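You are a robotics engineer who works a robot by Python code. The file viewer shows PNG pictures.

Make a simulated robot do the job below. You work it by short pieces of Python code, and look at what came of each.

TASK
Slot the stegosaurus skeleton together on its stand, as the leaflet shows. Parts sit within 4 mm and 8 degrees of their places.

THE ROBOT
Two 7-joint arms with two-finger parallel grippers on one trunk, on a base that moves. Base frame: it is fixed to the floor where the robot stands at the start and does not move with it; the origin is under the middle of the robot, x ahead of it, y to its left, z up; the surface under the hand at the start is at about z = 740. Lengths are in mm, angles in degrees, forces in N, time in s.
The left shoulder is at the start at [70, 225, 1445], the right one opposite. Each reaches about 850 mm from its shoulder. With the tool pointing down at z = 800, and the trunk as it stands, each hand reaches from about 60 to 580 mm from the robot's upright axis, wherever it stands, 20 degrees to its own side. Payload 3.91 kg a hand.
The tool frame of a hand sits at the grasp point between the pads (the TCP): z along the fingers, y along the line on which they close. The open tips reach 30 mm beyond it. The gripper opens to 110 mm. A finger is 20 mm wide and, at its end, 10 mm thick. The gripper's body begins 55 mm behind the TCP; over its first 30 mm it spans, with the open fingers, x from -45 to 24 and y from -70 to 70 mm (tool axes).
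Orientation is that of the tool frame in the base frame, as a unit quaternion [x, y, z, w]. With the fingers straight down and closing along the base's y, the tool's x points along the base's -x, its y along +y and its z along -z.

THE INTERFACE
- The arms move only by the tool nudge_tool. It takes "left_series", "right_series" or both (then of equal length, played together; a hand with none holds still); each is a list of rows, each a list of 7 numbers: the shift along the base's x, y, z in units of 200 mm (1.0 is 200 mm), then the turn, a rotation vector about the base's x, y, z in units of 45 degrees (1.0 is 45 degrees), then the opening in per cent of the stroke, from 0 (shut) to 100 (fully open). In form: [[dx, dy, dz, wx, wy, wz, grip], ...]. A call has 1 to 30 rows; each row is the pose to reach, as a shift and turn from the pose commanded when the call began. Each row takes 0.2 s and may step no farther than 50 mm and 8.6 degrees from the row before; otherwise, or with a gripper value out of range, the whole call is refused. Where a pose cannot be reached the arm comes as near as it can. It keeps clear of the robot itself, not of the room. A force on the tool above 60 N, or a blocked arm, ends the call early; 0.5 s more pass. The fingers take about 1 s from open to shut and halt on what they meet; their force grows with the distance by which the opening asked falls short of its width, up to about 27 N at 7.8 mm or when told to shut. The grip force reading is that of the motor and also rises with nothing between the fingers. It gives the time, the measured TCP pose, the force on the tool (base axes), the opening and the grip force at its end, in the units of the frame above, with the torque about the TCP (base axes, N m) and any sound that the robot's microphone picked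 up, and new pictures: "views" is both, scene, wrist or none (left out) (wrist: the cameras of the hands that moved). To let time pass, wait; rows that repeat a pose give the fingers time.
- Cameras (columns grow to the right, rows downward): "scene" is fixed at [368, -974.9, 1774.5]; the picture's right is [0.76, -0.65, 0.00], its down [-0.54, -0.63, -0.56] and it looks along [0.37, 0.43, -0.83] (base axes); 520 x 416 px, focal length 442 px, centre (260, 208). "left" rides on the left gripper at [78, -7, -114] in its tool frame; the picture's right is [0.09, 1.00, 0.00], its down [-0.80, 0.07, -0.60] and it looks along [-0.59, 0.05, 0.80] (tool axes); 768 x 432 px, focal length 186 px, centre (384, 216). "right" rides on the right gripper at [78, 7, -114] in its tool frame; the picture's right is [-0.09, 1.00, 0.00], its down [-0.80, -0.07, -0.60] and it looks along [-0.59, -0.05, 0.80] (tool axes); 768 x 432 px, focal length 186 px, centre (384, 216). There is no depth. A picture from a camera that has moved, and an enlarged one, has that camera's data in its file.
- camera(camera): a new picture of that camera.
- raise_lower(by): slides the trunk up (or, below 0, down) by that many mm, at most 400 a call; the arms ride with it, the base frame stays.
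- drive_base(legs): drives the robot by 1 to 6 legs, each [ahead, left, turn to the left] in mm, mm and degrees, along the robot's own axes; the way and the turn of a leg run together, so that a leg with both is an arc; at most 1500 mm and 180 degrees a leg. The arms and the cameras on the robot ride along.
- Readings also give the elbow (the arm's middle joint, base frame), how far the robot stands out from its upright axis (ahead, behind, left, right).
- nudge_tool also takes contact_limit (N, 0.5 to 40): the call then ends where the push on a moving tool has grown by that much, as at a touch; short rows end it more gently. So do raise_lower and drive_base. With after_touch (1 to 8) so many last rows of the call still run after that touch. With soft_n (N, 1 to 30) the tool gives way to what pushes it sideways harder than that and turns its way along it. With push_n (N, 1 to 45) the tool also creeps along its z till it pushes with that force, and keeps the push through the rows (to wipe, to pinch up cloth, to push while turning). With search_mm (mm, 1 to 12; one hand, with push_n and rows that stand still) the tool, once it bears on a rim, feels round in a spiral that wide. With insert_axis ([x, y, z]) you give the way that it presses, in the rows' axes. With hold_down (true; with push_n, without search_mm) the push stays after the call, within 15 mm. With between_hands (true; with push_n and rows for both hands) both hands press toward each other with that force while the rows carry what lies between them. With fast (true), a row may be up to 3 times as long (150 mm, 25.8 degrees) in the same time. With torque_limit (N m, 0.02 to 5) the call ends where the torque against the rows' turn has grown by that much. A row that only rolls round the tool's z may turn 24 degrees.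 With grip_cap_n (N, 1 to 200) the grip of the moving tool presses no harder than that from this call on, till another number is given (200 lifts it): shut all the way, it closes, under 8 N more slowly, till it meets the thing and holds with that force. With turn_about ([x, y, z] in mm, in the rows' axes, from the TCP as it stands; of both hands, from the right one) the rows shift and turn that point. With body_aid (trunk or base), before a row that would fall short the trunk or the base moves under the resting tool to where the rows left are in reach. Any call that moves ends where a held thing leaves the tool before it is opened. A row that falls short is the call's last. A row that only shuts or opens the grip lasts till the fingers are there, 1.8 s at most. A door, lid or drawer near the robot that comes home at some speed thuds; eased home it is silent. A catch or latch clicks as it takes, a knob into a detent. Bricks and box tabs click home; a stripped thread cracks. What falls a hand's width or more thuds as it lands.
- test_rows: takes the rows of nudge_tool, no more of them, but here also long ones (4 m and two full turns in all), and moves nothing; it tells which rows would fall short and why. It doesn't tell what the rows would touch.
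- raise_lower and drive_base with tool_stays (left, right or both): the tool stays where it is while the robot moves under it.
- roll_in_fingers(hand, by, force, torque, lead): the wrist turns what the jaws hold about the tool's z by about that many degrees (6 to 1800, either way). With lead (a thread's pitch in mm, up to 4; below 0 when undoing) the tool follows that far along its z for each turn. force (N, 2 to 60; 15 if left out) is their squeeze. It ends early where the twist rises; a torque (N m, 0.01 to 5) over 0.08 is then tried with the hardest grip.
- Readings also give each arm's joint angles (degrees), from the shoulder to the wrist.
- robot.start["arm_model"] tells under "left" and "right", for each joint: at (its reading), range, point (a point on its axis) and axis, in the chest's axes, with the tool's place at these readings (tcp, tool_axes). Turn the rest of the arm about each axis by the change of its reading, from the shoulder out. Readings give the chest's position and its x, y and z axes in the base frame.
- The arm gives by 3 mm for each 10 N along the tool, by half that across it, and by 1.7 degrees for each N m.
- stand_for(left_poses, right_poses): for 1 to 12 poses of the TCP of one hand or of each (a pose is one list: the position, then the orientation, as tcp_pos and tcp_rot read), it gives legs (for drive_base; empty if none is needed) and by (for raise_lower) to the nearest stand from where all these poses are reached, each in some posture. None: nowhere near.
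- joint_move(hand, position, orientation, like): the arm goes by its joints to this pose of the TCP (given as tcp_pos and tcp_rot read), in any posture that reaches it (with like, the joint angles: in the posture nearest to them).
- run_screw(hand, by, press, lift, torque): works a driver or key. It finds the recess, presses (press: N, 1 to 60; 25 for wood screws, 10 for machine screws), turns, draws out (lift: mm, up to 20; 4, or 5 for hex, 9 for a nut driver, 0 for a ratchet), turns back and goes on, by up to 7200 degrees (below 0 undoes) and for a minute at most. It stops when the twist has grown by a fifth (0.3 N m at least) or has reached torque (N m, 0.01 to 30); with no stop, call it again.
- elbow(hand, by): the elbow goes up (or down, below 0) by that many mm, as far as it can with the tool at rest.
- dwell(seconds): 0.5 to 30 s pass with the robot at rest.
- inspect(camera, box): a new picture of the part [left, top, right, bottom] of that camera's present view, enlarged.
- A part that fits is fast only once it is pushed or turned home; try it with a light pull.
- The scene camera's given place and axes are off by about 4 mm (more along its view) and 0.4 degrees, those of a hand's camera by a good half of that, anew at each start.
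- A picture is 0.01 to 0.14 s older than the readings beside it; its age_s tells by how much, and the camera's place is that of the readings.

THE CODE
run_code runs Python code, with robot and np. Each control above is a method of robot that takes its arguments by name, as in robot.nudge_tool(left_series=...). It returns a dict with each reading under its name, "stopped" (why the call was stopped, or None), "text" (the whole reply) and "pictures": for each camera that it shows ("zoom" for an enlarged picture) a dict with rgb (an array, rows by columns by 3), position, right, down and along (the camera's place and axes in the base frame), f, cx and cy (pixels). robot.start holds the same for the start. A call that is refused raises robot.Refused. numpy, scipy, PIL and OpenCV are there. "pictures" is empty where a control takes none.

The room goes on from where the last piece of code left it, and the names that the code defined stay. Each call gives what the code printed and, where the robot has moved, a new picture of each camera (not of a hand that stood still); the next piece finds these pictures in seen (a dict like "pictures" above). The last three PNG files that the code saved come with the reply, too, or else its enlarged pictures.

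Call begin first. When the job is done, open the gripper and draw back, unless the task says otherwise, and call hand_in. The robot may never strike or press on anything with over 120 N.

Request:
begin()

```text
The code runs in /workdir/runs/start0.
t: 0.0
left_tcp_pos: [483.2, 254.6, 957.8]
left_tcp_rot: [0.0, 1.0, 0.0, -0.001]
left_ft_force: [-0.5, 1.1, -0.2]
left_ft_torque: [-0.02, 0.0, -0.02]
left_grip_width: 110.3
left_grip_force: 0.3
left_joint angles: [5.9, 0.4, 4.4, 87.6, -1.4, -93.3, -3.1]
left_elbow: [120.7, 230.2, 1148.4]
right_tcp_pos: [422.3, -137.7, 900.0]
right_tcp_rot: [0.0, 1.0, 0.0, -0.001]
right_ft_force: [-1.2, 0.5, 0.0]
right_ft_torque: [-0.02, -0.01, -0.02]
right_grip_width: 109.9
right_grip_force: 0.1
right_joint angles: [-3.2, 1.2, -13.5, 88.0, -4.0, -84.5, 17.5]
right_elbow: [72.1, -225.3, 1141.3]
trunk travel left (down, up): [-940.0, 0.0]
robot x, y, heading: [1.4, 0.6, 0.2]
stands out: [528.0, 265.0, 325.0, 282.0]
chest position: [3.6, 0.4, 1445.1]
chest axes: [[1.0, 0.0, -0.003], [0.0, 1.0, -0.0003], [0.003, 0.0003, 1.0]]
at 0 s; pictures: scene, right, left
```

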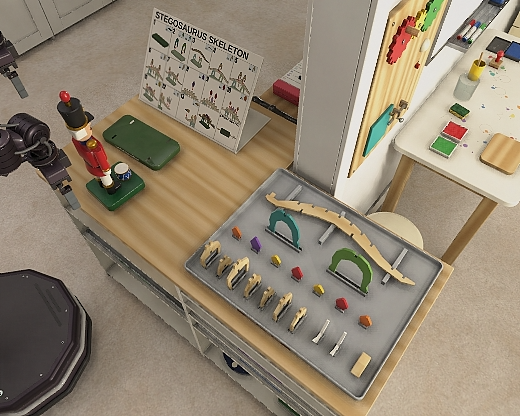

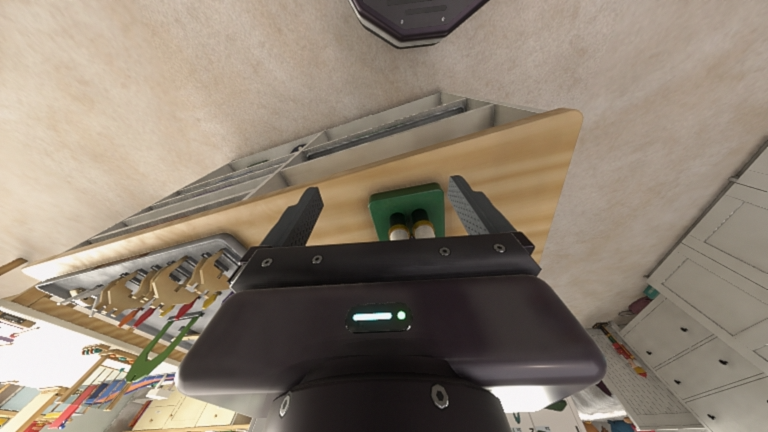

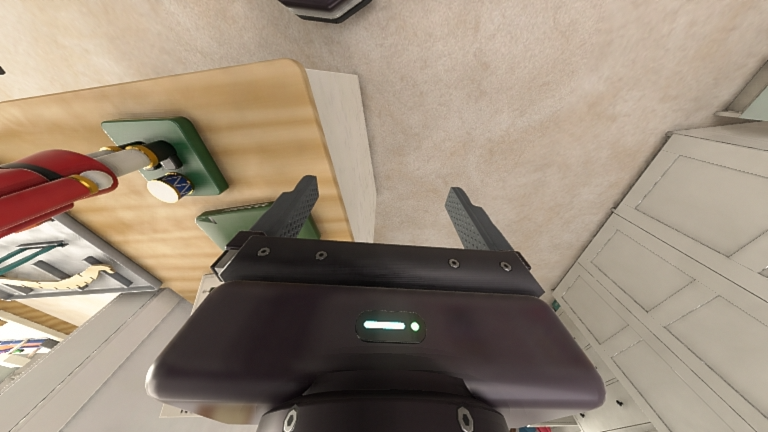

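```python
from PIL import Image
import cv2
def save(p,name):
    Image.fromarray(np.asarray(p['rgb']).astype('uint8')).save(name)
def zoom(cam,box,name):
    r=robot.inspect(camera=cam,box=box)
    p=r['pictures']['zoom']; save(p,name); return p
z1=zoom('scene',[130,0,270,160],'a.png')
z2=zoom('scene',[180,160,450,410],'b.png')
z3=zoom('scene',[50,80,200,220],'c.png')
print(z1['rgb'].shape, {k:v for k,v in z1.items() if k!='rgb'})
print(robot.start.keys()); print(robot.start['arm_model'])
```

```text
(416, 520, 3) {'position': array([ 368. , -974.9, 1774.5]), 'right': array([ 0.7604, -0.6494,  0.    ]), 'down': array([-0.5364, -0.6281, -0.5636]), 'along': array([ 0.366 ,  0.4286, -0.826 ]), 'f': 1148.2, 'cx': 416.0, 'cy': 540.8, 'age_s': 0.105}
dict_keys(['stopped', 'text', 't', 'left_tcp_pos', 'left_tcp_rot', 'left_ft_force', 'left_ft_torque', 'left_grip_width', 'left_grip_force', 'left_joint angles', 'left_elbow', 'right_tcp_pos', 'right_tcp_rot', 'right_ft_force', 'right_ft_torque', 'right_grip_width', 'right_grip_force', 'right_joint angles', 'right_elbow', 'trunk travel left (down, up)', 'robot x, y, heading', 'stands out', 'chest position', 'chest axes', 'pictures', 'arm_model'])
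{'left': {'at': [5.88, 0.37, 4.43, 87.58, -1.37, -93.35, -3.08], 'range': [[-66.0, 170.0], [-23.0, 147.0], [-147.0, 147.0], [2.0, 144.0], [-84.0, 84.0], [-115.0, 115.0], [-172.0, 172.0]], 'point': [[65.7, 154.6, 0.4], [65.7, 224.6, 0.5], [75.1, 225.2, -89.0], [117.1, 228.2, -295.8], [401.9, 250.3, -297.6], [476.7, 254.3, -292.9], [476.9, 254.3, -347.9]], 'axis': [[0.0, -1.0, -0.0003], [0.9944, 0.0, 0.1054], [-0.1054, -0.0068, 0.9944], [0.0776, -0.997, 0.0014], [-0.0633, -0.0036, 0.998], [0.0537, -0.9986, -0.0002], [-0.005, -0.0004, 1.0]], 'slides': [False, False, False, False, False, False, False], 'tcp': [477.6, 254.4, -482.9], 'tool_axes': [[-1.0, 0.0, -0.005], [0.0, 1.0, 0.0004], [0.005, 0.0004, -1.0]]}, 'right': {'at': [-3.17, 1.18, -13.47, 88.0, -4.0, -84.52, 17.49], 'range': [[-66.0, 170.0], [-23.0, 147.0], [-147.0, 147.0], [2.0, 144.0], [-84.0, 84.0], [-115.0, 115.0], [-172.0, 172.0]], 'point': [[65.7, -155.4, 0.3], [65.7, -225.4, 0.3], [60.9, -227.3, -89.5], [69.4, -226.9, -300.3], [343.7, -161.3, -346.0], [414.9, -138.9, -352.8], [415.2, -138.9, -407.8]], 'axis': [[0.0, -1.0, -0.0003], [-0.9986, 0.0, 0.0524], [-0.0524, -0.0203, -0.9984], [0.2336, -0.9723, 0.0075], [-0.0861, -0.0284, -0.9959], [0.3006, -0.9538, 0.0012], [0.005, 0.0004, -1.0]], 'slides': [False, False, False, False, False, False, False], 'tcp': [415.9, -138.8, -542.8], 'tool_axes': [[-1.0, -0.0001, -0.005], [-0.0001, 1.0, 0.0004], [0.005, 0.0004, -1.0]]}}
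at 0 s; pictures: a.png, b.png, c.png
```

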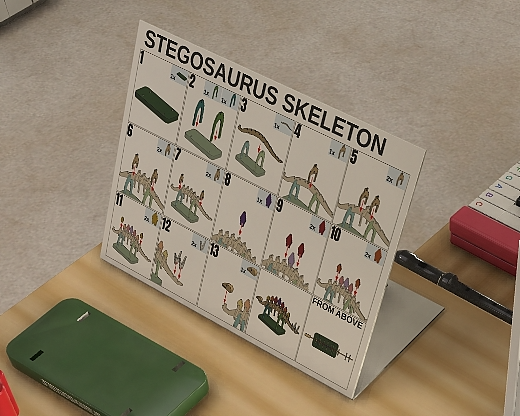

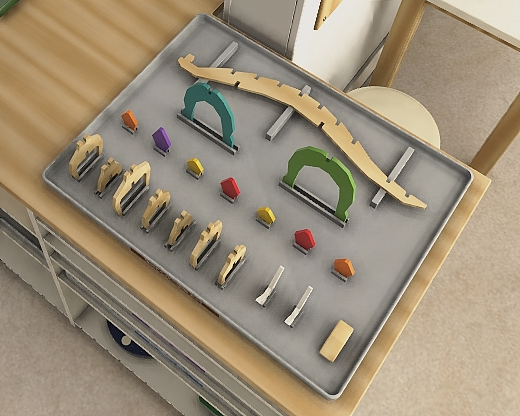

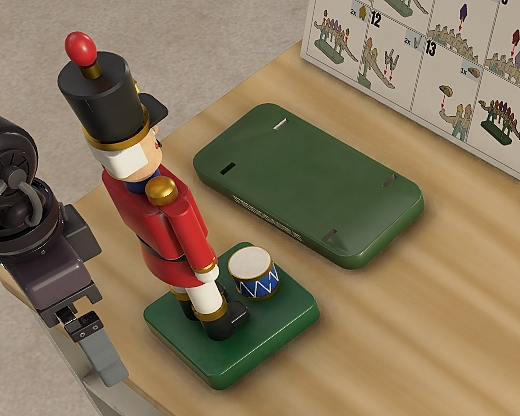

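```python
za=zoom('scene',[140,25,210,81],'a.png')
zb=zoom('scene',[190,45,260,101],'b.png')
zc=zoom('scene',[135,60,205,116],'c.png')
```

```text
at 0 s; pictures: a.png, b.png, c.png
```

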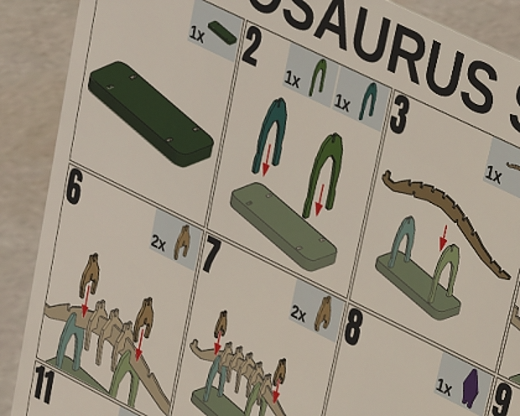

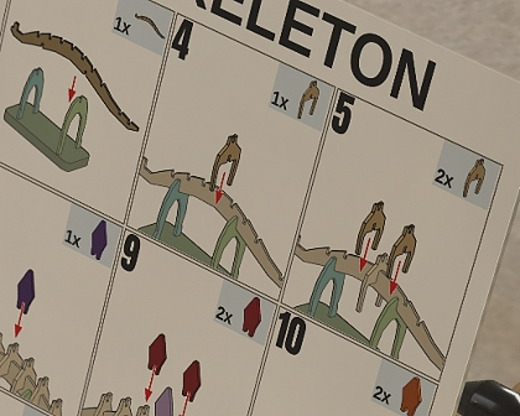

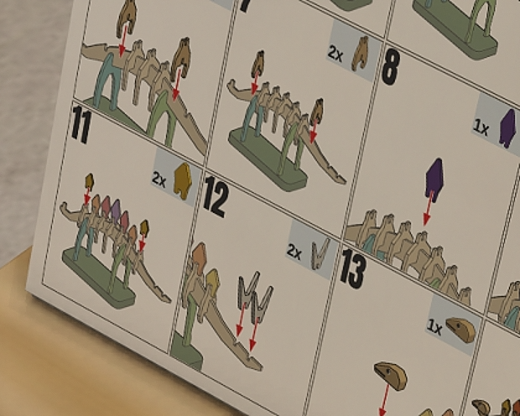

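```python
za=zoom('scene',[185,90,255,146],'a.png')
zb=zoom('scene',[190,110,240,150],'b.png')
zc=zoom('scene',[200,70,255,114],'c.png')
```

```text
at 0 s; pictures: a.png, b.png, c.png
```

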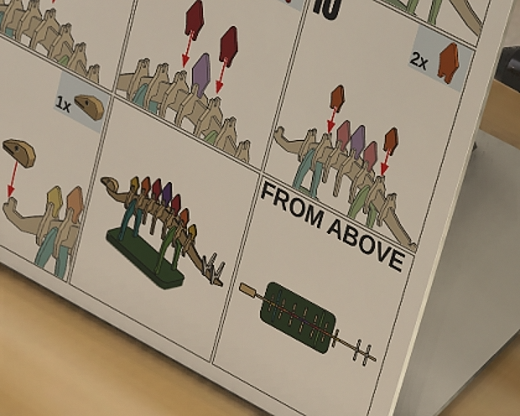

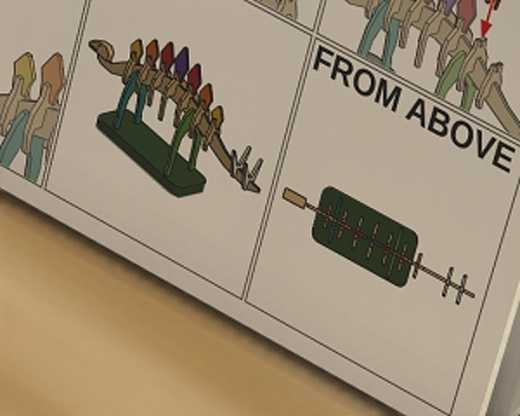

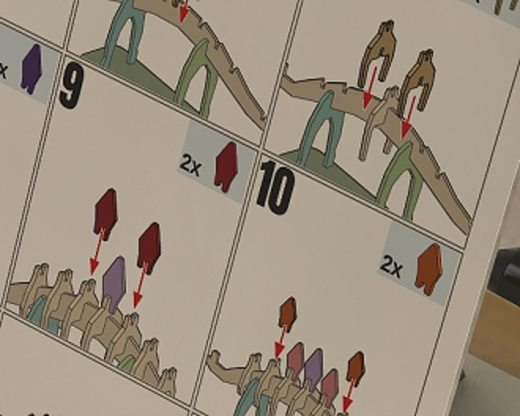

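```python
za=zoom('scene',[190,225,275,293],'a.png')
zb=zoom('scene',[240,270,325,338],'b.png')
zc=zoom('scene',[300,305,385,380],'c.png')
```

```text
at 0 s; pictures: a.png, b.png, c.png
```

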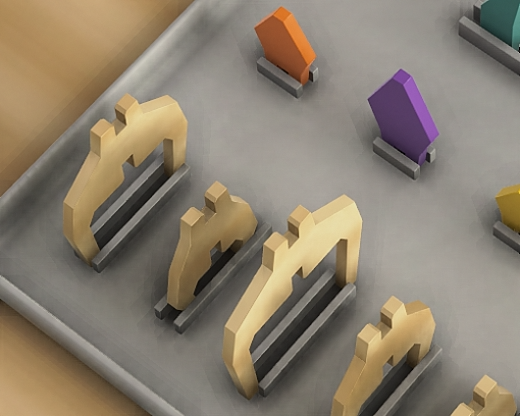

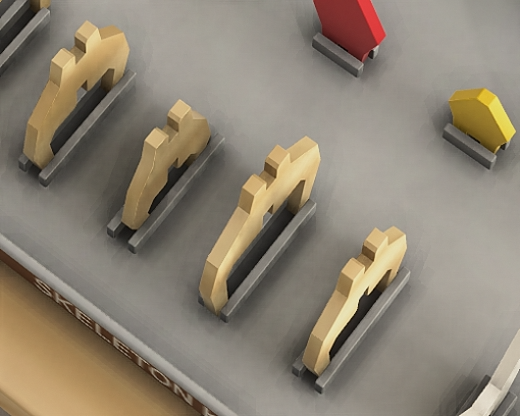

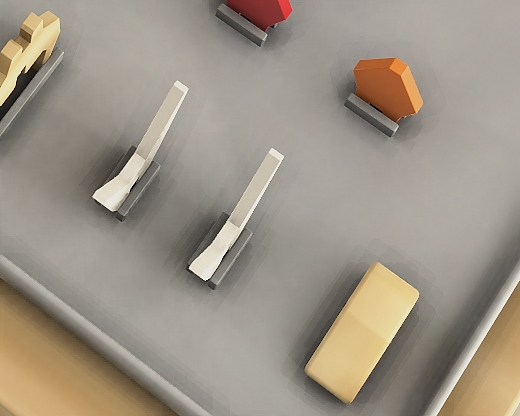

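```python
za=zoom('scene',[255,180,345,252],'a.png')
zb=zoom('scene',[325,220,425,300],'b.png')
zc=zoom('scene',[98,105,188,177],'c.png')
```

```text
at 0 s; pictures: a.png, b.png, c.png
```

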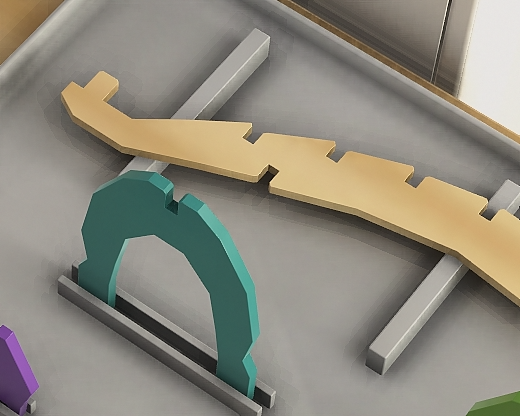

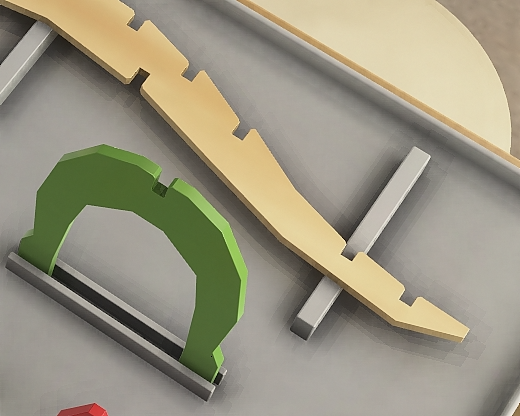

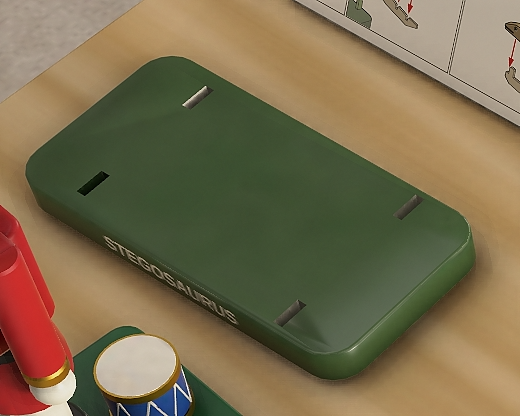

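```python
from scipy.spatial.transform import Rotation as Rot
def ray(p,u,v):
    d=np.array(p['along'])+np.array(p['right'])*(u-p['cx'])/p['f']+np.array(p['down'])*(v-p['cy'])/p['f']
    return np.array(p['position'],float),d/np.linalg.norm(d)
def hit(p,u,v,z):
    o,d=ray(p,u,v); return o+d*(z-o[2])/d[2]
def proj(p,X):
    X=np.asarray(X,float)-np.array(p['position']); 
    z=X@np.array(p['along'])
    return np.stack([p['cx']+p['f']*(X@np.array(p['right']))/z,p['cy']+p['f']*(X@np.array(p['down']))/z],-1)
def tri(*obs):
    A=np.zeros((3,3));b=np.zeros(3)
    for p,u,v in obs:
        o,d=ray(p,u,v);M=np.eye(3)-np.outer(d,d);A+=M;b+=M@o
    X=np.linalg.solve(A,b)
    res=[np.linalg.norm(np.cross(X-ray(p,u,v)[0],ray(p,u,v)[1])) for p,u,v in obs]
    return X,np.round(res,2)
def topdown(p,x0,x1,y0,y1,z,s=1.0):
    # image up = +x, left = +y
    xs=np.arange(x1,x0,-1/s); ys=np.arange(y1,y0,-1/s)
    X,Y=np.meshgrid(xs,ys,indexing='ij')
    uv=proj(p,np.stack([X,Y,np.full_like(X,z)],-1)).astype('float32')
    return cv2.remap(np.asarray(p['rgb']).astype('uint8'),uv[...,0],uv[...,1],cv2.INTER_CUBIC)
def grid(im,x0,x1,y0,y1,s,step=100):
    im=im.copy()
    for x in range(int(np.ceil(x0/step)*step),int(x1),step):
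        r=int(round((x1-x)*s)); cv2.line(im,(0,r),(im.shape[1],r),(0,255,255),1); cv2.putText(im,str(x),(2,r-2),0,0.4,(255,0,0),1)
    for y in range(int(np.ceil(y0/step)*step),int(y1),step):
        c=int(round((y1-y)*s)); cv2.line(im,(c,0),(c,im.shape[0]),(0,255,255),1); cv2.putText(im,str(y),(c+2,12),0,0.4,(255,0,0),1)
    return im
S0=robot.start['pictures']['scene']
im=grid(topdown(S0,250,1150,-1100,300,740,0.8),250,1150,-1100,300,0.8)
Image.fromarray(im).save('a.png')
for n,(u,v) in dict(s1=(197,97),s2=(93,183),s3=(408,207),s4=(291,313)).items():
    print(n,hit(zc,u,v,756).round(1))
zstand=zc; zsp1=za; zsp2=zb
```

```text
s1 [724.3  76.8 756. ]
s2 [647.1  56.9 756. ]
s3 [767.3 -68.9 756. ]
s4 [678.9 -91.8 756. ]
at 0 s; pictures: a.png
```

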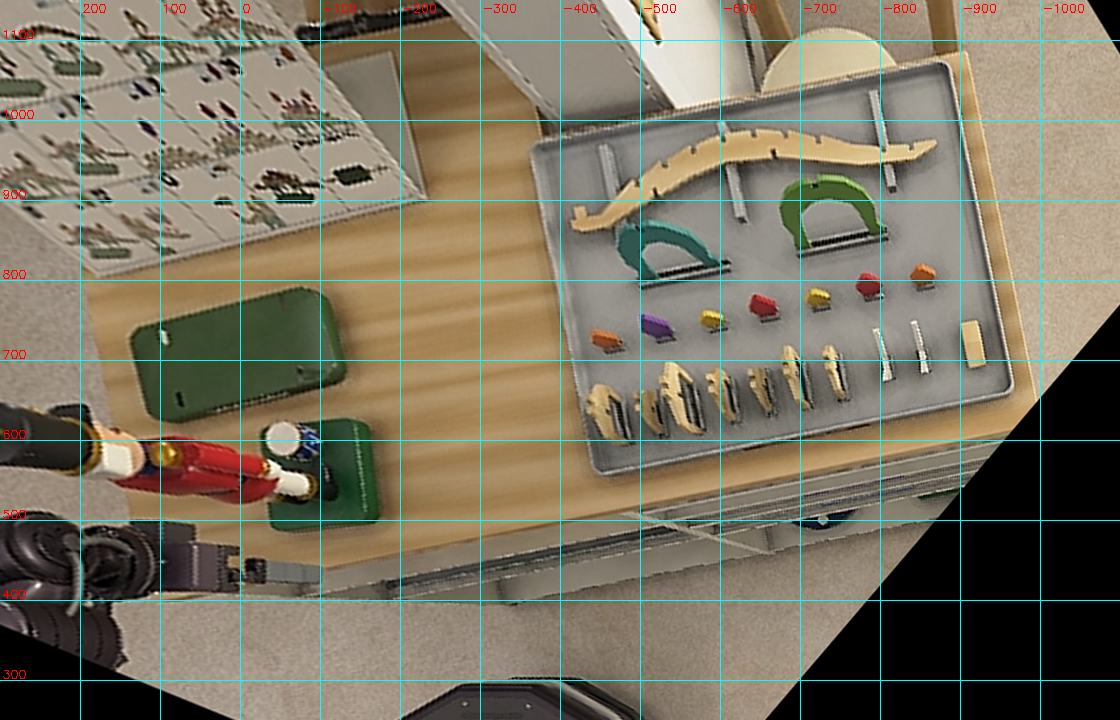

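```python
import time
R0=robot.start['pictures']['right'];L0=robot.start['pictures']['left']
o,d=ray(S0,64,92)
for z in range(960,1120,20): print(z,(o+d*(z-o[2])/d[2]).round())
print(hit(S0,110,187,765))
for uv in [(180,290),(135,98),(50,165),(360,412),(453,267),(298,163)]: print(uv,hit(S0,*uv,740).round())
za=zoom('scene',[0,30,200,190],'a.png')
zb=zoom('left',[0,40,340,300],'b.png')
zc=zoom('right',[0,190,280,400],'c.png')
```

```text
960 [572.  85. 960.]
980 [567.  59. 980.]
1000 [ 562.   32. 1000.]
1020 [ 557.    6. 1020.]
1040 [ 552.  -20. 1040.]
1060 [ 547.  -46. 1060.]
1080 [ 542.  -72. 1080.]
1100 [ 537.  -98. 1100.]
[ 536.27574336 -117.16035013  765.        ]
(180, 290) [ 511. -497.  740.]
(135, 98) [797. 185. 740.]
(50, 165) [444.  96. 740.]
(360, 412) [ 645. -983.  740.]
(453, 267) [1087. -905.  740.]
(298, 163) [1022. -387.  740.]
at 0 s; pictures: a.png, b.png, c.png
```

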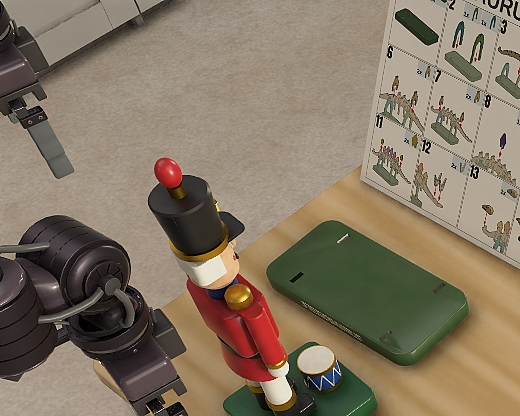

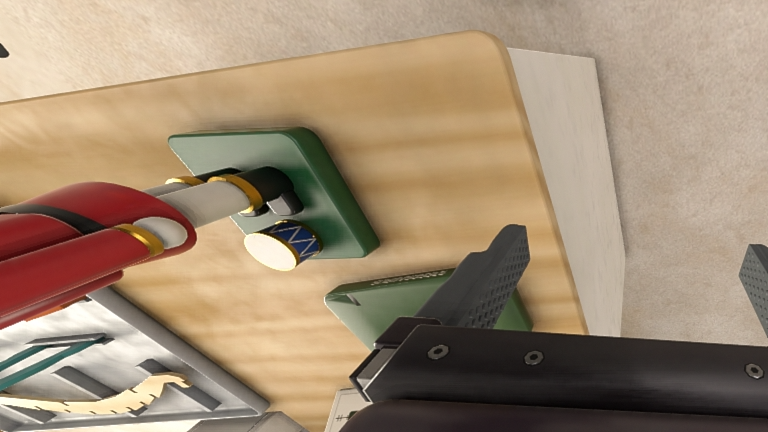

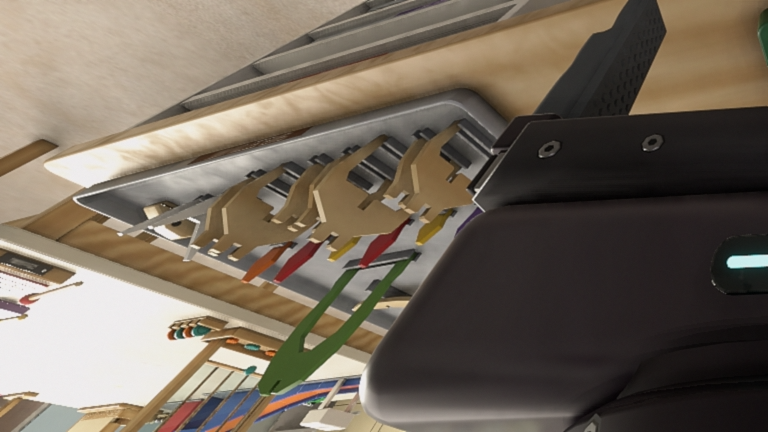

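```python
import pickle,os
ST=dict(robot.start); GR={'left':100.,'right':100.}
def upd(r):
    global ST
    if 'left_tcp_pos' in r or 'right_tcp_pos' in r:
        ST.update({k:v for k,v in r.items() if k!='pictures'})
    return r
def P(h): return np.array(ST[h+'_tcp_pos'],float)
def Q(h): return Rot.from_quat(ST[h+'_tcp_rot'])
def F(h): return np.array(ST[h+'_ft_force'],float)
RD=Rot.from_quat([0,1,0,0])
def down(yaw=0,pitch=0,roll=0):
    # yaw about base z; pitch about tool y; roll about tool x
    return Rot.from_euler('z',yaw,degrees=True)*RD*Rot.from_euler('y',pitch,degrees=True)*Rot.from_euler('x',roll,degrees=True)
def mkrows(dp,dr,g,step=35,astep=6.5,n=None,g0=None):
    ang=np.degrees(np.linalg.norm(dr))
    if n is None: n=max(1,int(np.ceil(max(np.linalg.norm(dp)/step,ang/astep))))
    return [list(np.r_[dp*(i/n)/200,np.degrees(dr)*(i/n)/45,g]) for i in range(1,n+1)]
def show(h=None):
    for hh in ([h] if h else ['left','right']):
        e=(Q(hh)*RD.inv()).as_euler('ZYX',degrees=True)
        print(hh,P(hh),'ypr',e.round(2),'F',ST[hh+'_ft_force'],'T',ST[hh+'_ft_torque'],'w',ST[hh+'_grip_width'],'gf',ST[hh+'_grip_force'],'elb',ST[hh+'_elbow'],'J',ST[hh+'_joint angles'])
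def nudge(h,rows,**k):
    r=upd(robot.nudge_tool(**{h+'_series':[[float(x) for x in rr] for rr in rows]},**k))
    if r['stopped']: print('STOPPED:',r['stopped'])
    return r
def move(h,pos=None,rot=None,g=None,step=35,astep=6.5,hold=0,**k):
    if g is not None: GR[h]=float(g)
    dp=np.zeros(3) if pos is None else np.array(pos,float)-P(h)
    dr=np.zeros(3) if rot is None else (rot*Q(h).inv()).as_rotvec()
    rows=mkrows(dp,dr,GR[h],step,astep)
    if len(rows)+hold>30:
        m=int(np.ceil(len(rows)/(30-hold))); 
        for j in range(m):
            rr=mkrows(dp/m,dr/m,GR[h],step,astep)
            r=nudge(h,rr,**k)
            if r['stopped']: return r
        return r
    return nudge(h,rows+[rows[-1]]*hold,**k)
def test(h,pos=None,rot=None):
    dp=np.zeros(3) if pos is None else np.array(pos,float)-P(h)
    dr=np.zeros(3) if rot is None else (rot*Q(h).inv()).as_rotvec()
    rows=mkrows(dp,dr,GR[h],n=8)
    print(robot.test_rows(**{h+'_series':[[float(x) for x in rr] for rr in rows]})['text'])
r=move('right',[330,-200,900]); 
r=move('right',[300,-300,1100]); print(r['text'])
test('right',[300,-300,1200])
test('left',[350,250,1200])
```

```text
t: 6.3
left_tcp_pos: [483.9, 253.6, 959.0]
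left_tcp_rot: [0.0, 1.0, 0.001, -0.001]
left_ft_force: [0.1, -0.8, 0.4]
left_ft_torque: [0.01, 0.02, 0.0]
left_grip_width: 110.3
left_grip_force: 0.1
left_joint angles: [5.9, 0.4, 4.4, 87.3, -1.4, -93.2, -3.1]
left_elbow: [120.6, 227.1, 1148.6]
right_tcp_pos: [295.9, -298.4, 1099.9]
right_tcp_rot: [0.0, 1.0, 0.0, -0.001]
right_ft_force: [-0.3, 0.2, 0.4]
right_ft_torque: [-0.02, -0.02, -0.03]
right_grip_width: 109.9
right_grip_force: 0.1
right_joint angles: [35.6, 80.9, -52.5, 133.6, -83.1, -16.8, 139.1]
right_elbow: [116.9, -518.6, 1402.5]
right joints allow a turn about the tool's z of: [30.0, -310.0]
trunk travel left (down, up): [-940.0, 0.0]
robot x, y, heading: [1.4, 0.6, 0.2]
stands out: [528.0, 265.0, 324.0, 592.0]
chest position: [3.9, -0.8, 1446.3]
chest axes: [[1.0, 0.0, -0.0026], [0.0, 1.0, 0.001], [0.0026, -0.001, 1.0]]
every row is in reach
left hand would fall short: row 1, 2, 3, 4, 5, 6, 7, 8 (row 1: the arm would meet the robot's body; short by 10.0 mm and 0.0 degrees; another posture of the arm reaches the last pose; with body_aid the robot looks for a place from which the rows are in reach)
at 6 s; pictures: scene, right
```

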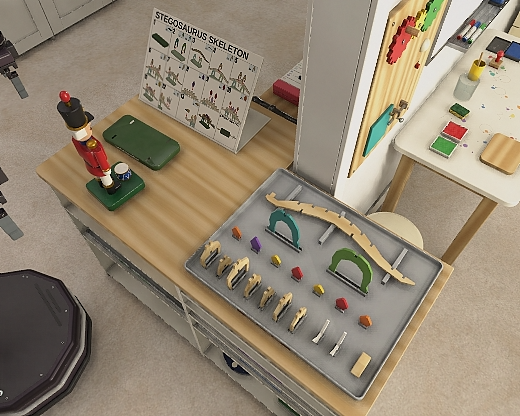

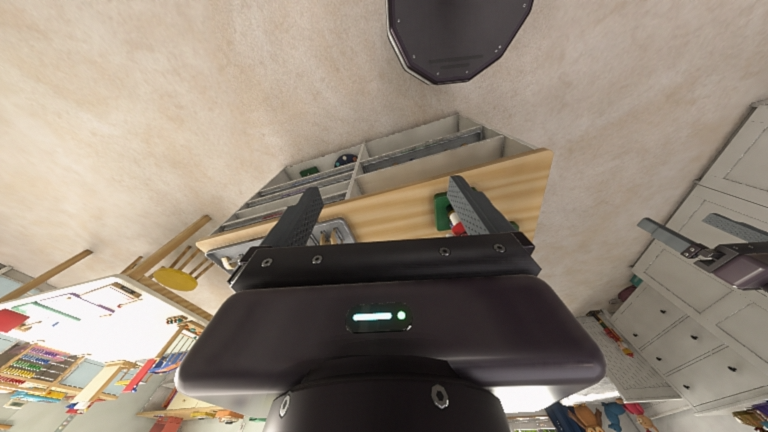

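```python
for uv in [(208,216),(90,252),(440,83),(400,65),(500,58)]: print(uv,hit(seen['right'],*uv,0).round(),hit(seen['right'],*uv,200).round())
r=upd(robot.elbow(hand='left',by=150)); print(r['stopped']); show('left')
test('left',[400,250,1150])
```

```text
(208, 216) [  983. -1789.     0.] [  857. -1543.   200.]
(90, 252) [ 1282. -3169.     0.] [ 1107. -2695.   200.]
(440, 83) [263.   3.   0.] [256. -46. 200.]
(400, 65) [ 170. -206.    0.] [ 178. -220.  200.]
(500, 58) [187. 292.   0.] [192. 196. 200.]
None
left [483.8 254.7 958.8] ypr [ 0.11 -0.    0.11] F [-0.1, 0.2, 0.1] T [0.0, -0.01, -0.02] w 110.3 gf 0.0 elb [172.1, 241.0, 1161.4] J [16.4, 2.2, 16.5, 74.3, -80.2, -92.7, 63.7]
left hand would fall short: row 2, 3, 4, 5, 6, 7, 8 (row 2: the arm would meet the robot's body; short by 25.0 mm and 0.0 degrees; another posture of the arm reaches the last pose; with body_aid the robot looks for a place from which the rows are in reach)
at 8 s; pictures: scene
```

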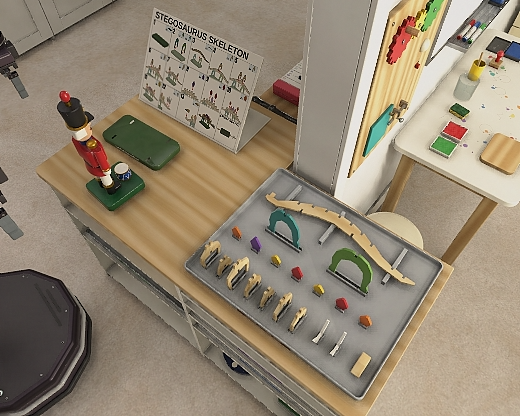

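```python
from scipy.optimize import least_squares
AM=robot.start['arm_model']
def fk(h,q,cp=None,cR=None):
    m=AM[h]; R=np.eye(3); t=np.zeros(3); pts=[]
    for i in range(7):
        p=np.array(m['point'][i]); a=np.array(m['axis'][i]); a=a/np.linalg.norm(a)
        pts.append(R@p+t)
        Ri=Rot.from_rotvec(a*np.radians(q[i]-m['at'][i])).as_matrix()
        t=R@(p-Ri@p)+t; R=R@Ri
    pts.append(R@np.array(m['tcp'])+t); T=R@np.array(m['tool_axes']).T
    if cp is None: cp=np.array(ST['chest position']); cR=np.array(ST['chest axes']).T
    return np.array(pts)@cR.T+cp, cR@T
for h in ['left','right']:
    pts,T=fk(h,ST[h+'_joint angles']); print(pts.round(),P(h),(Rot.from_matrix(T)*Q(h).inv()).as_rotvec(degrees=True))
TH=10.55
ea=np.array([np.cos(np.radians(TH)),np.sin(np.radians(TH)),0]); eb=np.array([-ea[1],ea[0],0]); ez=np.array([0,0,1.])
def AB(a,b,z=0): return a*ea+b*eb+z*ez
def ab(X): X=np.asarray(X,float); return np.array([X@ea,X@eb,X[2]])
NUT=np.array([536,-110.,0])
def nutdist(pts):
    # distance of arm centre line from nutcracker (cylinder r 45 to z 1075, knob r 15 to 1112)
    best=1e9
    for i in range(2,6):
        for s in np.linspace(0,1,12):
            X=pts[i]*(1-s)+pts[i+1]*s; r=np.linalg.norm(X[:2]-NUT[:2])
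            for R_,zt in((45,1080),(15,1115)):
                best=min(best,np.hypot(max(r-R_,0),max(X[2]-zt,0)))
    return best
def ik(h,pos,rot,cp,cR,q0,ez_=None):
    rg=np.array(AM[h]['range'],float)
    def f(q):
        pts,T=fk(h,q,cp,cR)
        e=np.r_[pts[-1]-pos,(Rot.from_matrix(T)*rot.inv()).as_rotvec(degrees=True)*5,(q-q0)*0.01]
        if ez_ is not None: e=np.r_[e,(pts[3][2]-ez_)*0.05]
        return e
    s=least_squares(f,np.clip(q0,rg[:,0]+3.1,rg[:,1]-3.1),bounds=(rg[:,0]+3,rg[:,1]-3))
    return s.x,np.linalg.norm(s.fun[:6]),fk(h,s.x,cp,cR)[0]
def chest(a,b,z,hd=TH): return AB(a,b,z),Rot.from_euler('z',hd,degrees=True).as_matrix()
for rb in (-100,-200):
  for tz in (1445,1345):
    for tgt in [(692,-60,830),(700,-210,850),(690,-136,930),(680,30,880),(710,-270,880),(720,-400,820)]:
        for q0 in ([40,10,0,50,0,-80,0],[40,60,50,70,60,-20,-90]):
            q,e,pts=ik('left',AB(*tgt),down(14),*chest(150,rb,tz),np.array(q0,float))
            print(rb,tz,tgt,q.round(),round(e,1),ab(pts[3]).round(),'nut',round(nutdist(pts)))
```

```text
[[  70.  153. 1445.]
 [  69.  223. 1445.]
 [  95.  227. 1359.]
 [ 172.  241. 1163.]
 [ 446.  321. 1146.]
 [ 479.  254. 1150.]
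 [ 479.  254. 1095.]
 [ 480.  254.  960.]] [483.8 254.7 958.8] [ 0.07990055 -0.1187247  -0.14545286]
[[  70. -157. 1445.]
 [  69. -227. 1445.]
 [  78. -316. 1434.]
 [ 117. -521. 1404.]
 [ 307. -312. 1361.]
 [ 291. -298. 1290.]
 [ 291. -298. 1235.]
 [ 291. -298. 1100.]] [ 295.3 -298.4 1099.9] [ 0.0488679  -0.1135845  -0.02420813]
-100 1445 (692, -60, 830) [ 44. -15. -15.   7.   0. -53.  25.] 3.2 [ 431.   41. 1253.] nut 160
-100 1445 (692, -60, 830) [ 44. -15. -15.   7.   0. -53.  24.] 3.2 [ 431.   41. 1253.] nut 160
-100 1445 (700, -210, 850) [ 41. -20. -35.  18. -17. -56.  57.] 53.1 [ 411.   11. 1247.] nut 94
-100 1445 (700, -210, 850) [ 41. -20. -35.  18. -17. -56.  57.] 53.1 [ 411.   11. 1247.] nut 94
-100 1445 (690, -136, 930) [ 32. -19. -22.  40.  14. -77.  19.] 0.0 [ 382.   19. 1218.] nut 112
-100 1445 (690, -136, 930) [ 32. -20. -21.  40.  18. -77.  15.] 0.0 [ 382.   15. 1220.] nut 109
-100 1445 (680, 30, 880) [ 21.  -6. -10.  55.   6. -76.   8.] 0.0 [ 341.   92. 1174.] nut 214
-100 1445 (680, 30, 880) [ 30. -20.  11.  43.  52. -61. -44.] 0.0 [ 373.   26. 1209.] nut 172
-100 1445 (710, -270, 880) [ 41. -20. -41.  25. -25. -58.  70.] 79.5 [ 410.   10. 1247.] nut 91
-100 1445 (710, -270, 880) [ 41. -20. -41.  25. -25. -58.  70.] 79.5 [ 410.   10. 1247.] nut 91
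-100 1445 (720, -400, 820) [ 38. -20. -57.  29. -25. -45.  84.] 186.3 [ 394.    6. 1234.] nut 33
-100 1445 (720, -400, 820) [ 38. -20. -57.  29. -25. -45.  84.] 186.3 [ 394.    6. 1234.] nut 33
-100 1345 (692, -60, 830) [ 26. -11. -19.  54.  11. -82.  14.] 0.0 [ 360.   59. 1090.] nut 146
-100 1345 (692, -60, 830) [ 30. -20. -11.  45.  46. -75. -21.] 0.0 [ 372.   18. 1112.] nut 109
-100 1345 (700, -210, 850) [ 46. -20. -32.  26. -30. -70.  68.] 17.7 [ 427.   12. 1163.] nut 99
-100 1345 (700, -210, 850) [ 46. -20. -32.  26. -30. -70.  68.] 17.7 [ 427.   12. 1163.] nut 99
-100 1345 (690, -136, 930) [ 30. -16. -27.  62.  13. -95.  21.] 0.0 [ 375.   35. 1106.] nut 98
-100 1345 (690, -136, 930) [ 34. -20. -31.  53.  51. -93. -12.] 0.0 [ 387.   12. 1125.] nut 72
-100 1345 (680, 30, 880) [ 18.  -4. -12.  75.   7. -94.  10.] 0.0 [ 327.  101. 1067.] nut 215
-100 1345 (680, 30, 880) [ 29. -14. -12.  57.  81. -84. -60.] 0.0 [ 376.   49. 1102.] nut 159
-100 1345 (710, -270, 880) [ 46. -20. -37.  32. -41. -68.  83.] 54.7 [ 428.   11. 1166.] nut 93
-100 1345 (710, -270, 880) [ 46. -20. -37.  32. -41. -68.  83.] 54.7 [ 428.   11. 1166.] nut 93
-100 1345 (720, -400, 820) [ 43. -20. -54.  35. -35. -52.  92.] 155.1 [ 412.    7. 1150.] nut 36
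-100 1345 (720, -400, 820) [ 43. -20. -54.  35. -35. -52.  92.] 155.1 [ 412.    7. 1150.] nut 36
-200 1445 (692, -60, 830) [ 30.  -6.  -7.  33.   5. -64.   8.] 0.0 [ 382.  -11. 1198.] nut 127
-200 1445 (692, -60, 830) [ 46. -14.  31.   9.  42. -40. -40.] 0.0 [ 439.  -38. 1254.] nut 121
-200 1445 (700, -210, 850) [ 46. -19. -18.   7.   0. -55.  29.] 11.1 [ 431.  -80. 1264.] nut 69
-200 1445 (700, -210, 850) [ 46. -19. -18.   7.   0. -55.  29.] 11.1 [ 431.  -80. 1264.] nut 69
-200 1445 (690, -136, 930) [ 24.  -9. -17.  58.  10. -83.  13.] 0.0 [ 352.  -29. 1183.] nut 93
-200 1445 (690, -136, 930) [ 29. -20.  -8.  47.  53. -73. -31.] 0.0 [ 371.  -80. 1210.] nut 76
-200 1445 (680, 30, 880) [ 19.   0.   1.  58.   0. -77.   2.] 0.0 [ 333.   26. 1169.] nut 192
-200 1445 (680, 30, 880) [ 41. -20.  48.  42.  62. -42. -80.] 0.0 [ 416.  -64. 1239.] nut 161
-200 1445 (710, -270, 880) [ 45. -20. -28.  15. -13. -60.  48.] 25.9 [ 426.  -87. 1261.] nut 77
-200 1445 (710, -270, 880) [ 45. -20. -28.  15. -13. -60.  48.] 25.9 [ 426.  -87. 1261.] nut 77
-200 1445 (720, -400, 820) [ 38. -20. -45.  23. -21. -50.  69.] 125.8 [ 400.  -91. 1238.] nut 29
-200 1445 (720, -400, 820) [ 38. -20. -45.  23. -21. -50.  69.] 125.8 [ 400.  -91. 1238.] nut 29
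-200 1345 (692, -60, 830) [ 21.  -4. -10.  63.   6. -85.   8.] 0.0 [ 3.410e+02 -1.000e+00  1.073e+03] nut 125
-200 1345 (692, -60, 830) [ 32. -20.   8.  48.  65. -67. -56.] 0.0 [ 382.  -75. 1116.] nut 65
-200 1345 (700, -210, 850) [ 31. -16. -22.  48.  13. -82.  17.] 0.0 [ 379.  -65. 1109.] nut 22
-200 1345 (700, -210, 850) [ 32. -20. -19.  44.  31. -79.  -1.] 0.0 [ 381.  -84. 1119.] nut 4
-200 1345 (690, -136, 930) [ 23.  -7. -20.  75.   9. -99.  15.] 0.0 [ 352.  -20. 1081.] nut 77
-200 1345 (690, -136, 930) [  35.  -10.  -33.   57.   81. -101.  -45.] 0.0 [ 399.  -39. 1116.] nut 49
-200 1345 (680, 30, 880) [ 16.   0.   0.  78.   2. -94.   1.] 0.0 [ 320.   26. 1063.] nut 188
-200 1345 (680, 30, 880) [ 28.  -5.  -6.  61.  81. -89. -70.] 0.0 [ 376.   -3. 1093.] nut 139
-200 1345 (710, -270, 880) [ 40. -20. -23.  37.  -6. -81.  40.] 0.0 [ 410.  -85. 1144.] nut 31
-200 1345 (710, -270, 880) [ 40. -20. -23.  37.  -6. -81.  40.] 0.0 [ 410.  -85. 1144.] nut 31
-200 1345 (720, -400, 820) [ 43. -20. -43.  29. -31. -60.  78.] 90.4 [ 416.  -91. 1154.] nut 13
-200 1345 (720, -400, 820) [ 43. -20. -43.  29. -31. -60.  78.] 90.4 [ 416.  -91. 1154.] nut 13
at 8 s; pictures: none, as the robot has not moved
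```

```python
for rb,hd in ((0,TH),(-100,TH+15),(-200,TH+30)):
  for tz in (1445,1345):
    for tgt in [(680,-60,830),(700,-210,850),(690,-136,930),(660,30,880),(710,-270,880),(720,-400,820)]:
        q,e,pts=ik('right',AB(*tgt),down(14),*chest(150,rb,tz,hd),np.array([60,60,-60,70,-60,0,90.]))
        print(rb,tz,tgt,q.round(),round(e,1),ab(pts[3]).round(),'nut',round(nutdist(pts)))
q,e,pts=ik('left',np.array([220,350,1130.]),down(0),np.array(ST['chest position']),np.array(ST['chest axes']).T,np.array([35.6, 80.9, -52.5, 133.6, -80, -16.8, 139.]))
print(q.round(),e,pts.round())
```

```text
0 1445 (680, -60, 830) [ 45.  -8. -38.  11. -31. -48.  54.] 0.0 [ 435. -170. 1247.] nut 76
0 1445 (700, -210, 850) [ 51.   8. -62.  15. -54. -26.  75.] 0.0 [ 456. -249. 1266.] nut 96
0 1445 (690, -136, 930) [ 57.  16. -76.  47. -69. -25. 109.] 0.0 [ 464. -288. 1289.] nut 139
0 1445 (660, 30, 880) [ 49. -13. -55.  17. -50. -46.  86.] 0.0 [ 440. -140. 1264.] nut 136
0 1445 (710, -270, 880) [ 56.  16. -76.  22. -60. -14.  84.] 0.0 [ 461. -291. 1285.] nut 140
0 1445 (720, -400, 820) [  54.   15. -144.    8.  -25.   39.  126.] 30.4 [ 442. -292. 1259.] nut 119
0 1345 (680, -60, 830) [ 57.   6. -76.  41. -69. -28. 113.] 0.0 [ 469. -236. 1184.] nut 44
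0 1345 (700, -210, 850) [ 59.  25. -76.  51. -71. -21. 105.] 0.0 [ 457. -335. 1204.] nut 101
0 1345 (690, -136, 930) [ 67.  23. -80.  64. -81. -19. 124.] 0.0 [ 479. -324. 1240.] nut 124
0 1345 (660, 30, 880) [ 61.  -4. -77.  42. -76. -30. 125.] 0.0 [ 478. -185. 1204.] nut 86
0 1345 (710, -270, 880) [ 62.  32. -76.  52. -74. -18. 101.] 0.0 [ 452. -366. 1223.] nut 143
0 1345 (720, -400, 820) [  66.   22. -118.   18.  -54.   25.   96.] 0.0 [ 472. -322. 1221.] nut 133
-100 1445 (680, -60, 830) [ 46.  -1. -57.  17. -48. -36.  92.] 0.0 [ 482. -220. 1246.] nut 82
-100 1445 (700, -210, 850) [ 46.  26. -73.  45. -58. -23. 107.] 0.0 [ 499. -360. 1258.] nut 132
-100 1445 (690, -136, 930) [ 52.  26. -73.  59. -70. -27. 125.] 0.0 [ 518. -351. 1280.] nut 151
-100 1445 (660, 30, 880) [ 49.  -9. -54.  18. -51. -45.  99.] 0.0 [ 478. -178. 1263.] nut 125
-100 1445 (710, -270, 880) [ 47.  36. -72.  53. -61. -20. 107.] 0.0 [ 497. -409. 1278.] nut 168
-100 1445 (720, -400, 820) [ 46.  30. -79.  19. -51.  -0.  86.] 0.0 [ 498. -380. 1263.] nut 190
-100 1345 (680, -60, 830) [ 54.  13. -73.  50. -71. -30. 127.] 0.0 [ 520. -287. 1177.] nut 65
-100 1345 (700, -210, 850) [ 52.  37. -72.  67. -72. -24. 123.] 0.0 [ 510. -409. 1198.] nut 133
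-100 1345 (690, -136, 930) [ 66.  32. -80.  75. -81. -19. 141.] 0.0 [ 543. -377. 1240.] nut 151
-100 1345 (660, 30, 880) [ 60.   1. -74.  43. -77. -31. 136.] 0.0 [ 522. -217. 1202.] nut 82
-100 1345 (710, -270, 880) [ 54.  46. -71.  72. -74. -20. 120.] 0.0 [ 501. -450. 1220.] nut 168
-100 1345 (720, -400, 820) [ 48.  52. -71.  56. -63. -12.  99.] 0.0 [ 477. -477. 1215.] nut 223
-200 1445 (680, -60, 830) [ 46.   4. -56.  19. -50. -35. 105.] 0.0 [ 516. -253. 1245.] nut 92
-200 1445 (700, -210, 850) [ 41.  35. -69.  55. -57. -25. 122.] 0.0 [ 548. -411. 1256.] nut 148
-200 1445 (690, -136, 930) [ 49.  32. -70.  64. -71. -28. 138.] 0.0 [ 569. -384. 1279.] nut 151
-200 1445 (660, 30, 880) [ 50.  -7. -41.  15. -44. -50.  97.] 0.0 [ 500. -203. 1265.] nut 121
-200 1445 (710, -270, 880) [ 40.  46. -68.  66. -60. -21. 123.] 0.0 [ 549. -466. 1282.] nut 168
-200 1445 (720, -400, 820) [ 32.  50. -68.  51. -48.  -9. 107.] 0.0 [ 529. -495. 1275.] nut 243
-200 1345 (680, -60, 830) [ 53.  19. -70.  51. -71. -30. 137.] 0.0 [ 563. -312. 1176.] nut 91
-200 1345 (700, -210, 850) [ 48.  45. -69.  76. -71. -24. 137.] 0.0 [ 568. -451. 1200.] nut 148
-200 1345 (690, -136, 930) [ 63.  39. -78.  80. -81. -19. 153.] 0.0 [ 598. -403. 1240.] nut 151
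-200 1345 (660, 30, 880) [ 61.   4. -70.  38. -76. -31. 142.] 0.0 [ 550. -230. 1205.] nut 93
-200 1345 (710, -270, 880) [ 48.  56. -68.  83. -72. -20. 136.] 0.0 [ 560. -500. 1228.] nut 168
-200 1345 (720, -400, 820) [ 37.  66. -69.  75. -57. -11. 119.] 0.0 [ 530. -549. 1239.] nut 243
[  92.  107. -107.  141.  -81.  -11.  123.] 13.410758050803677 [[  70.  153. 1445.]
 [  69.  223. 1445.]
 [  42.  309. 1444.]
 [  -2.  515. 1437.]
 [ 240.  372. 1387.]
 [ 231.  359. 1314.]
 [ 230.  358. 1259.]
 [ 228.  356. 1124.]]
at 8 s; pictures: none, as the robot has not moved
```

```python
cp,cR=np.array(ST['chest position']),np.array(ST['chest axes']).T
q,e,pts=ik('left',np.array([330,380,1170.]),down(0),cp,cR,np.array([50, 90, -60, 125, -80, -16.8, 130.]))
print(q.round(),e,pts.round())
try:
    r=upd(robot.joint_move(hand='left',position=[330,380,1170],orientation=[0,1,0,0],like=[float(x) for x in q])); print(r['stopped'])
except robot.Refused as ex: print(ex)
r=move('right',[340,-330,1170],down(0)); show(); print(ST['stands out'])
```

```text
[  6.  97. -12. 126. -81.   2. 125.] 0.024102972948374848 [[  70.  153. 1445.]
 [  70.  223. 1445.]
 [  68.  313. 1456.]
 [  86.  522. 1479.]
 [ 328.  378. 1435.]
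 [ 330.  380. 1360.]
 [ 330.  380. 1305.]
 [ 330.  380. 1170.]]
None
left [ 330.3  379.6 1169.3] ypr [-0.11  0.23  0.11] F [0.3, 0.4, -0.4] T [-0.01, -0.02, -0.03] w 110.3 gf 0.0 elb [87.4, 517.5, 1521.2] J [-0.2, 105.1, -10.7, 127.7, -72.3, 5.4, 127.0]
right [ 341.9 -331.8 1168. ] ypr [0.   0.11 0.  ] F [0.1, -1.0, -0.3] T [0.02, -0.01, 0.02] w 109.9 gf 0.0 elb [127.5, -519.3, 1463.0] J [116.8, 82.4, -121.0, 128.8, -84.4, -0.1, 135.4]
[396.0, 265.0, 592.0, 591.0]
at 15 s; pictures: scene, right, left
```

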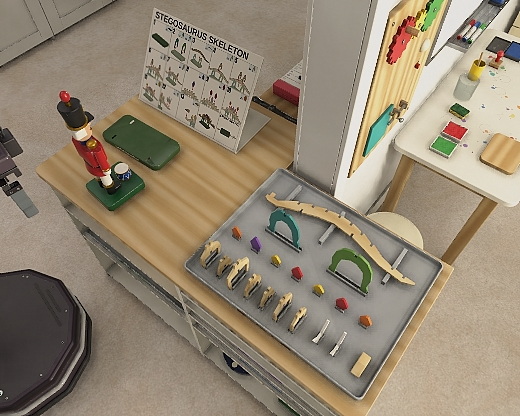

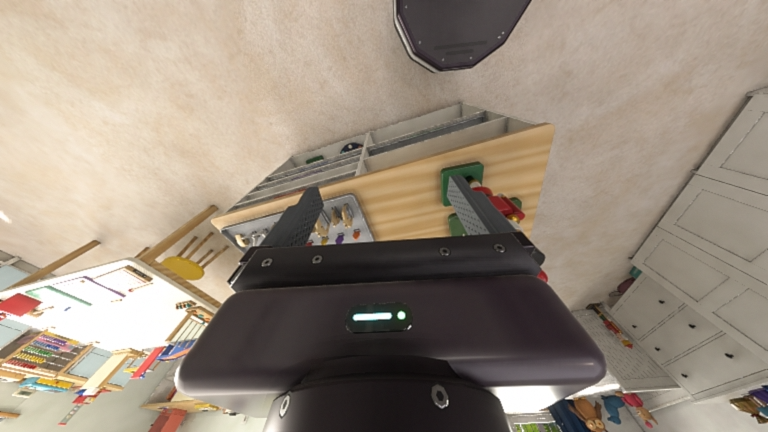

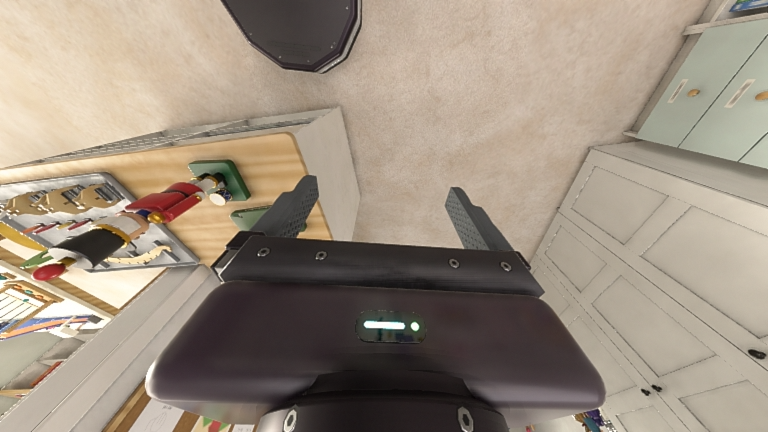

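```python
def base(): return np.array(ST['robot x, y, heading'],float)
def drive(a,b,hd,turn_first=True):
    x,y,h=base(); T=AB(a,b)[:2]-np.array([x,y]); dh=hd-h
    hh=np.radians(hd if turn_first else h)
    l=[float(T[0]*np.cos(hh)+T[1]*np.sin(hh)),float(-T[0]*np.sin(hh)+T[1]*np.cos(hh)),0.]
    tl=[[0.,0.,float(dh)]] if abs(dh)>0.7 else []
    ml=[l] if np.hypot(*T)>3 else []
    legs=tl+ml if turn_first else ml+tl
    if not legs: return
    r=upd(robot.drive_base(legs=legs))
    x,y,h=base(); print('drive',r['stopped'],ab([x,y,0])[:2].round(1),h)
    return r
r=drive(140,-560,TH); print(r['text'])
```

```text
drive None [ 138.4 -562.6] 10.4
t: 19.8
left_tcp_pos: [493.2, -93.0, 1169.4]
left_tcp_rot: [-0.09, 0.996, 0.0, -0.002]
left_ft_force: [0.6, 0.5, 0.1]
left_ft_torque: [-0.02, 0.0, 0.0]
left_grip_width: 110.3
left_grip_force: 0.0
left_joint angles: [-0.3, 105.1, -10.6, 127.8, -72.3, 5.3, 127.1]
left_elbow: [230.3, -3.4, 1520.9]
right_tcp_pos: [635.5, -790.6, 1167.1]
right_tcp_rot: [-0.093, 0.996, -0.001, -0.002]
right_ft_force: [0.3, -0.6, 0.6]
right_ft_torque: [-0.04, 0.03, 0.01]
right_grip_width: 109.9
right_grip_force: 0.0
right_joint angles: [116.8, 82.4, -121.0, 128.8, -84.4, -0.1, 135.4]
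right_elbow: [457.1, -1014.0, 1460.7]
trunk travel left (down, up): [-941.0, -1.0]
robot x, y, heading: [239.1, -527.7, 10.4]
stands out: [396.0, 265.0, 591.0, 591.0]
chest position: [241.8, -526.6, 1444.9]
chest axes: [[0.983, 0.1835, -0.0028], [-0.1835, 0.983, 0.0004], [0.0029, 0.0001, 1.0]]
at 20 s; pictures: scene, right, left
```

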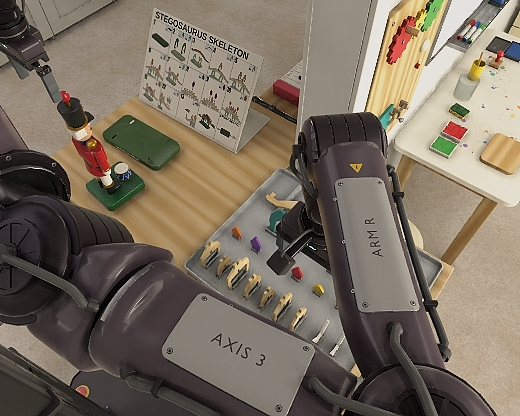

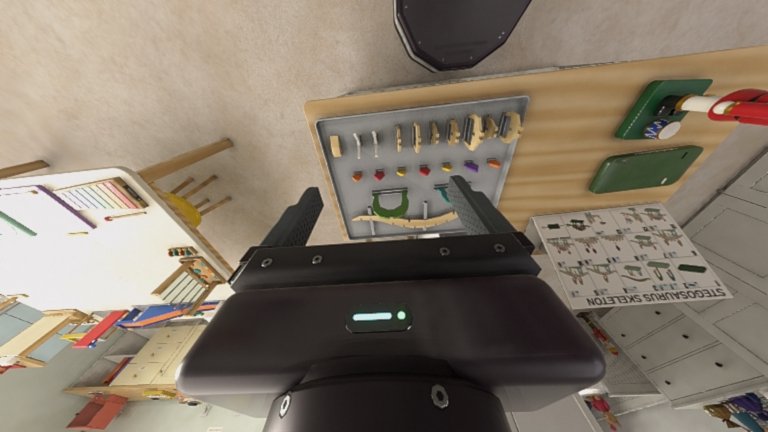

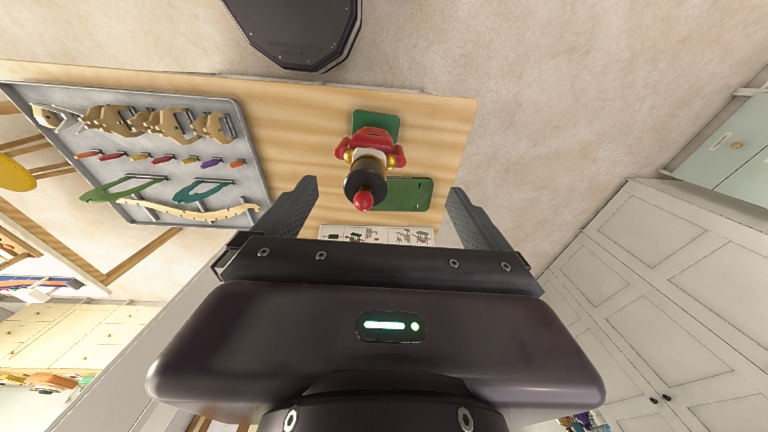

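```python
r=move('left',AB(330,-60,1175)); show('left')
r=move('right',AB(600,-800,1000),down(TH)); show('right')
r=robot.inspect(camera='right',box=[192,24,576,240]); p=r['pictures']['zoom']; save(p,'a.png'); print({k:v for k,v in p.items() if k!='rgb'}); print(r['text'])
```

```text
left [3.3380e+02 5.0000e-01 1.1754e+03] ypr [10.44  0.23  0.02] F [0.3, 0.0, -0.5] T [0.0, 0.01, 0.0] w 110.3 gf 0.1 elb [138.7, -92.5, 1633.0] J [27.1, 137.2, -66.1, 130.4, -43.3, 14.9, 99.5]
right [ 735.7 -675.9  999.6] ypr [10.67  0.14 -0.22] F [0.4, 0.3, 0.4] T [-0.02, -0.01, 0.01] w 109.9 gf 0.0 elb [608.4, -882.1, 1421.2] J [86.9, 42.9, -121.3, 92.7, -56.7, -3.8, 139.4]
{'position': array([ 658.1, -684.4, 1113.5]), 'right': array([-0.0966,  0.9954, -0.0011]), 'down': array([0.801 , 0.0784, 0.5935]), 'along': array([ 0.5909,  0.0564, -0.8048]), 'f': 372.2, 'cx': 384.0, 'cy': 384.0, 'age_s': 0.116}
2.00 times; it has an f, cx and cy of its own
at 25 s; pictures: scene, right, left, a.png
```

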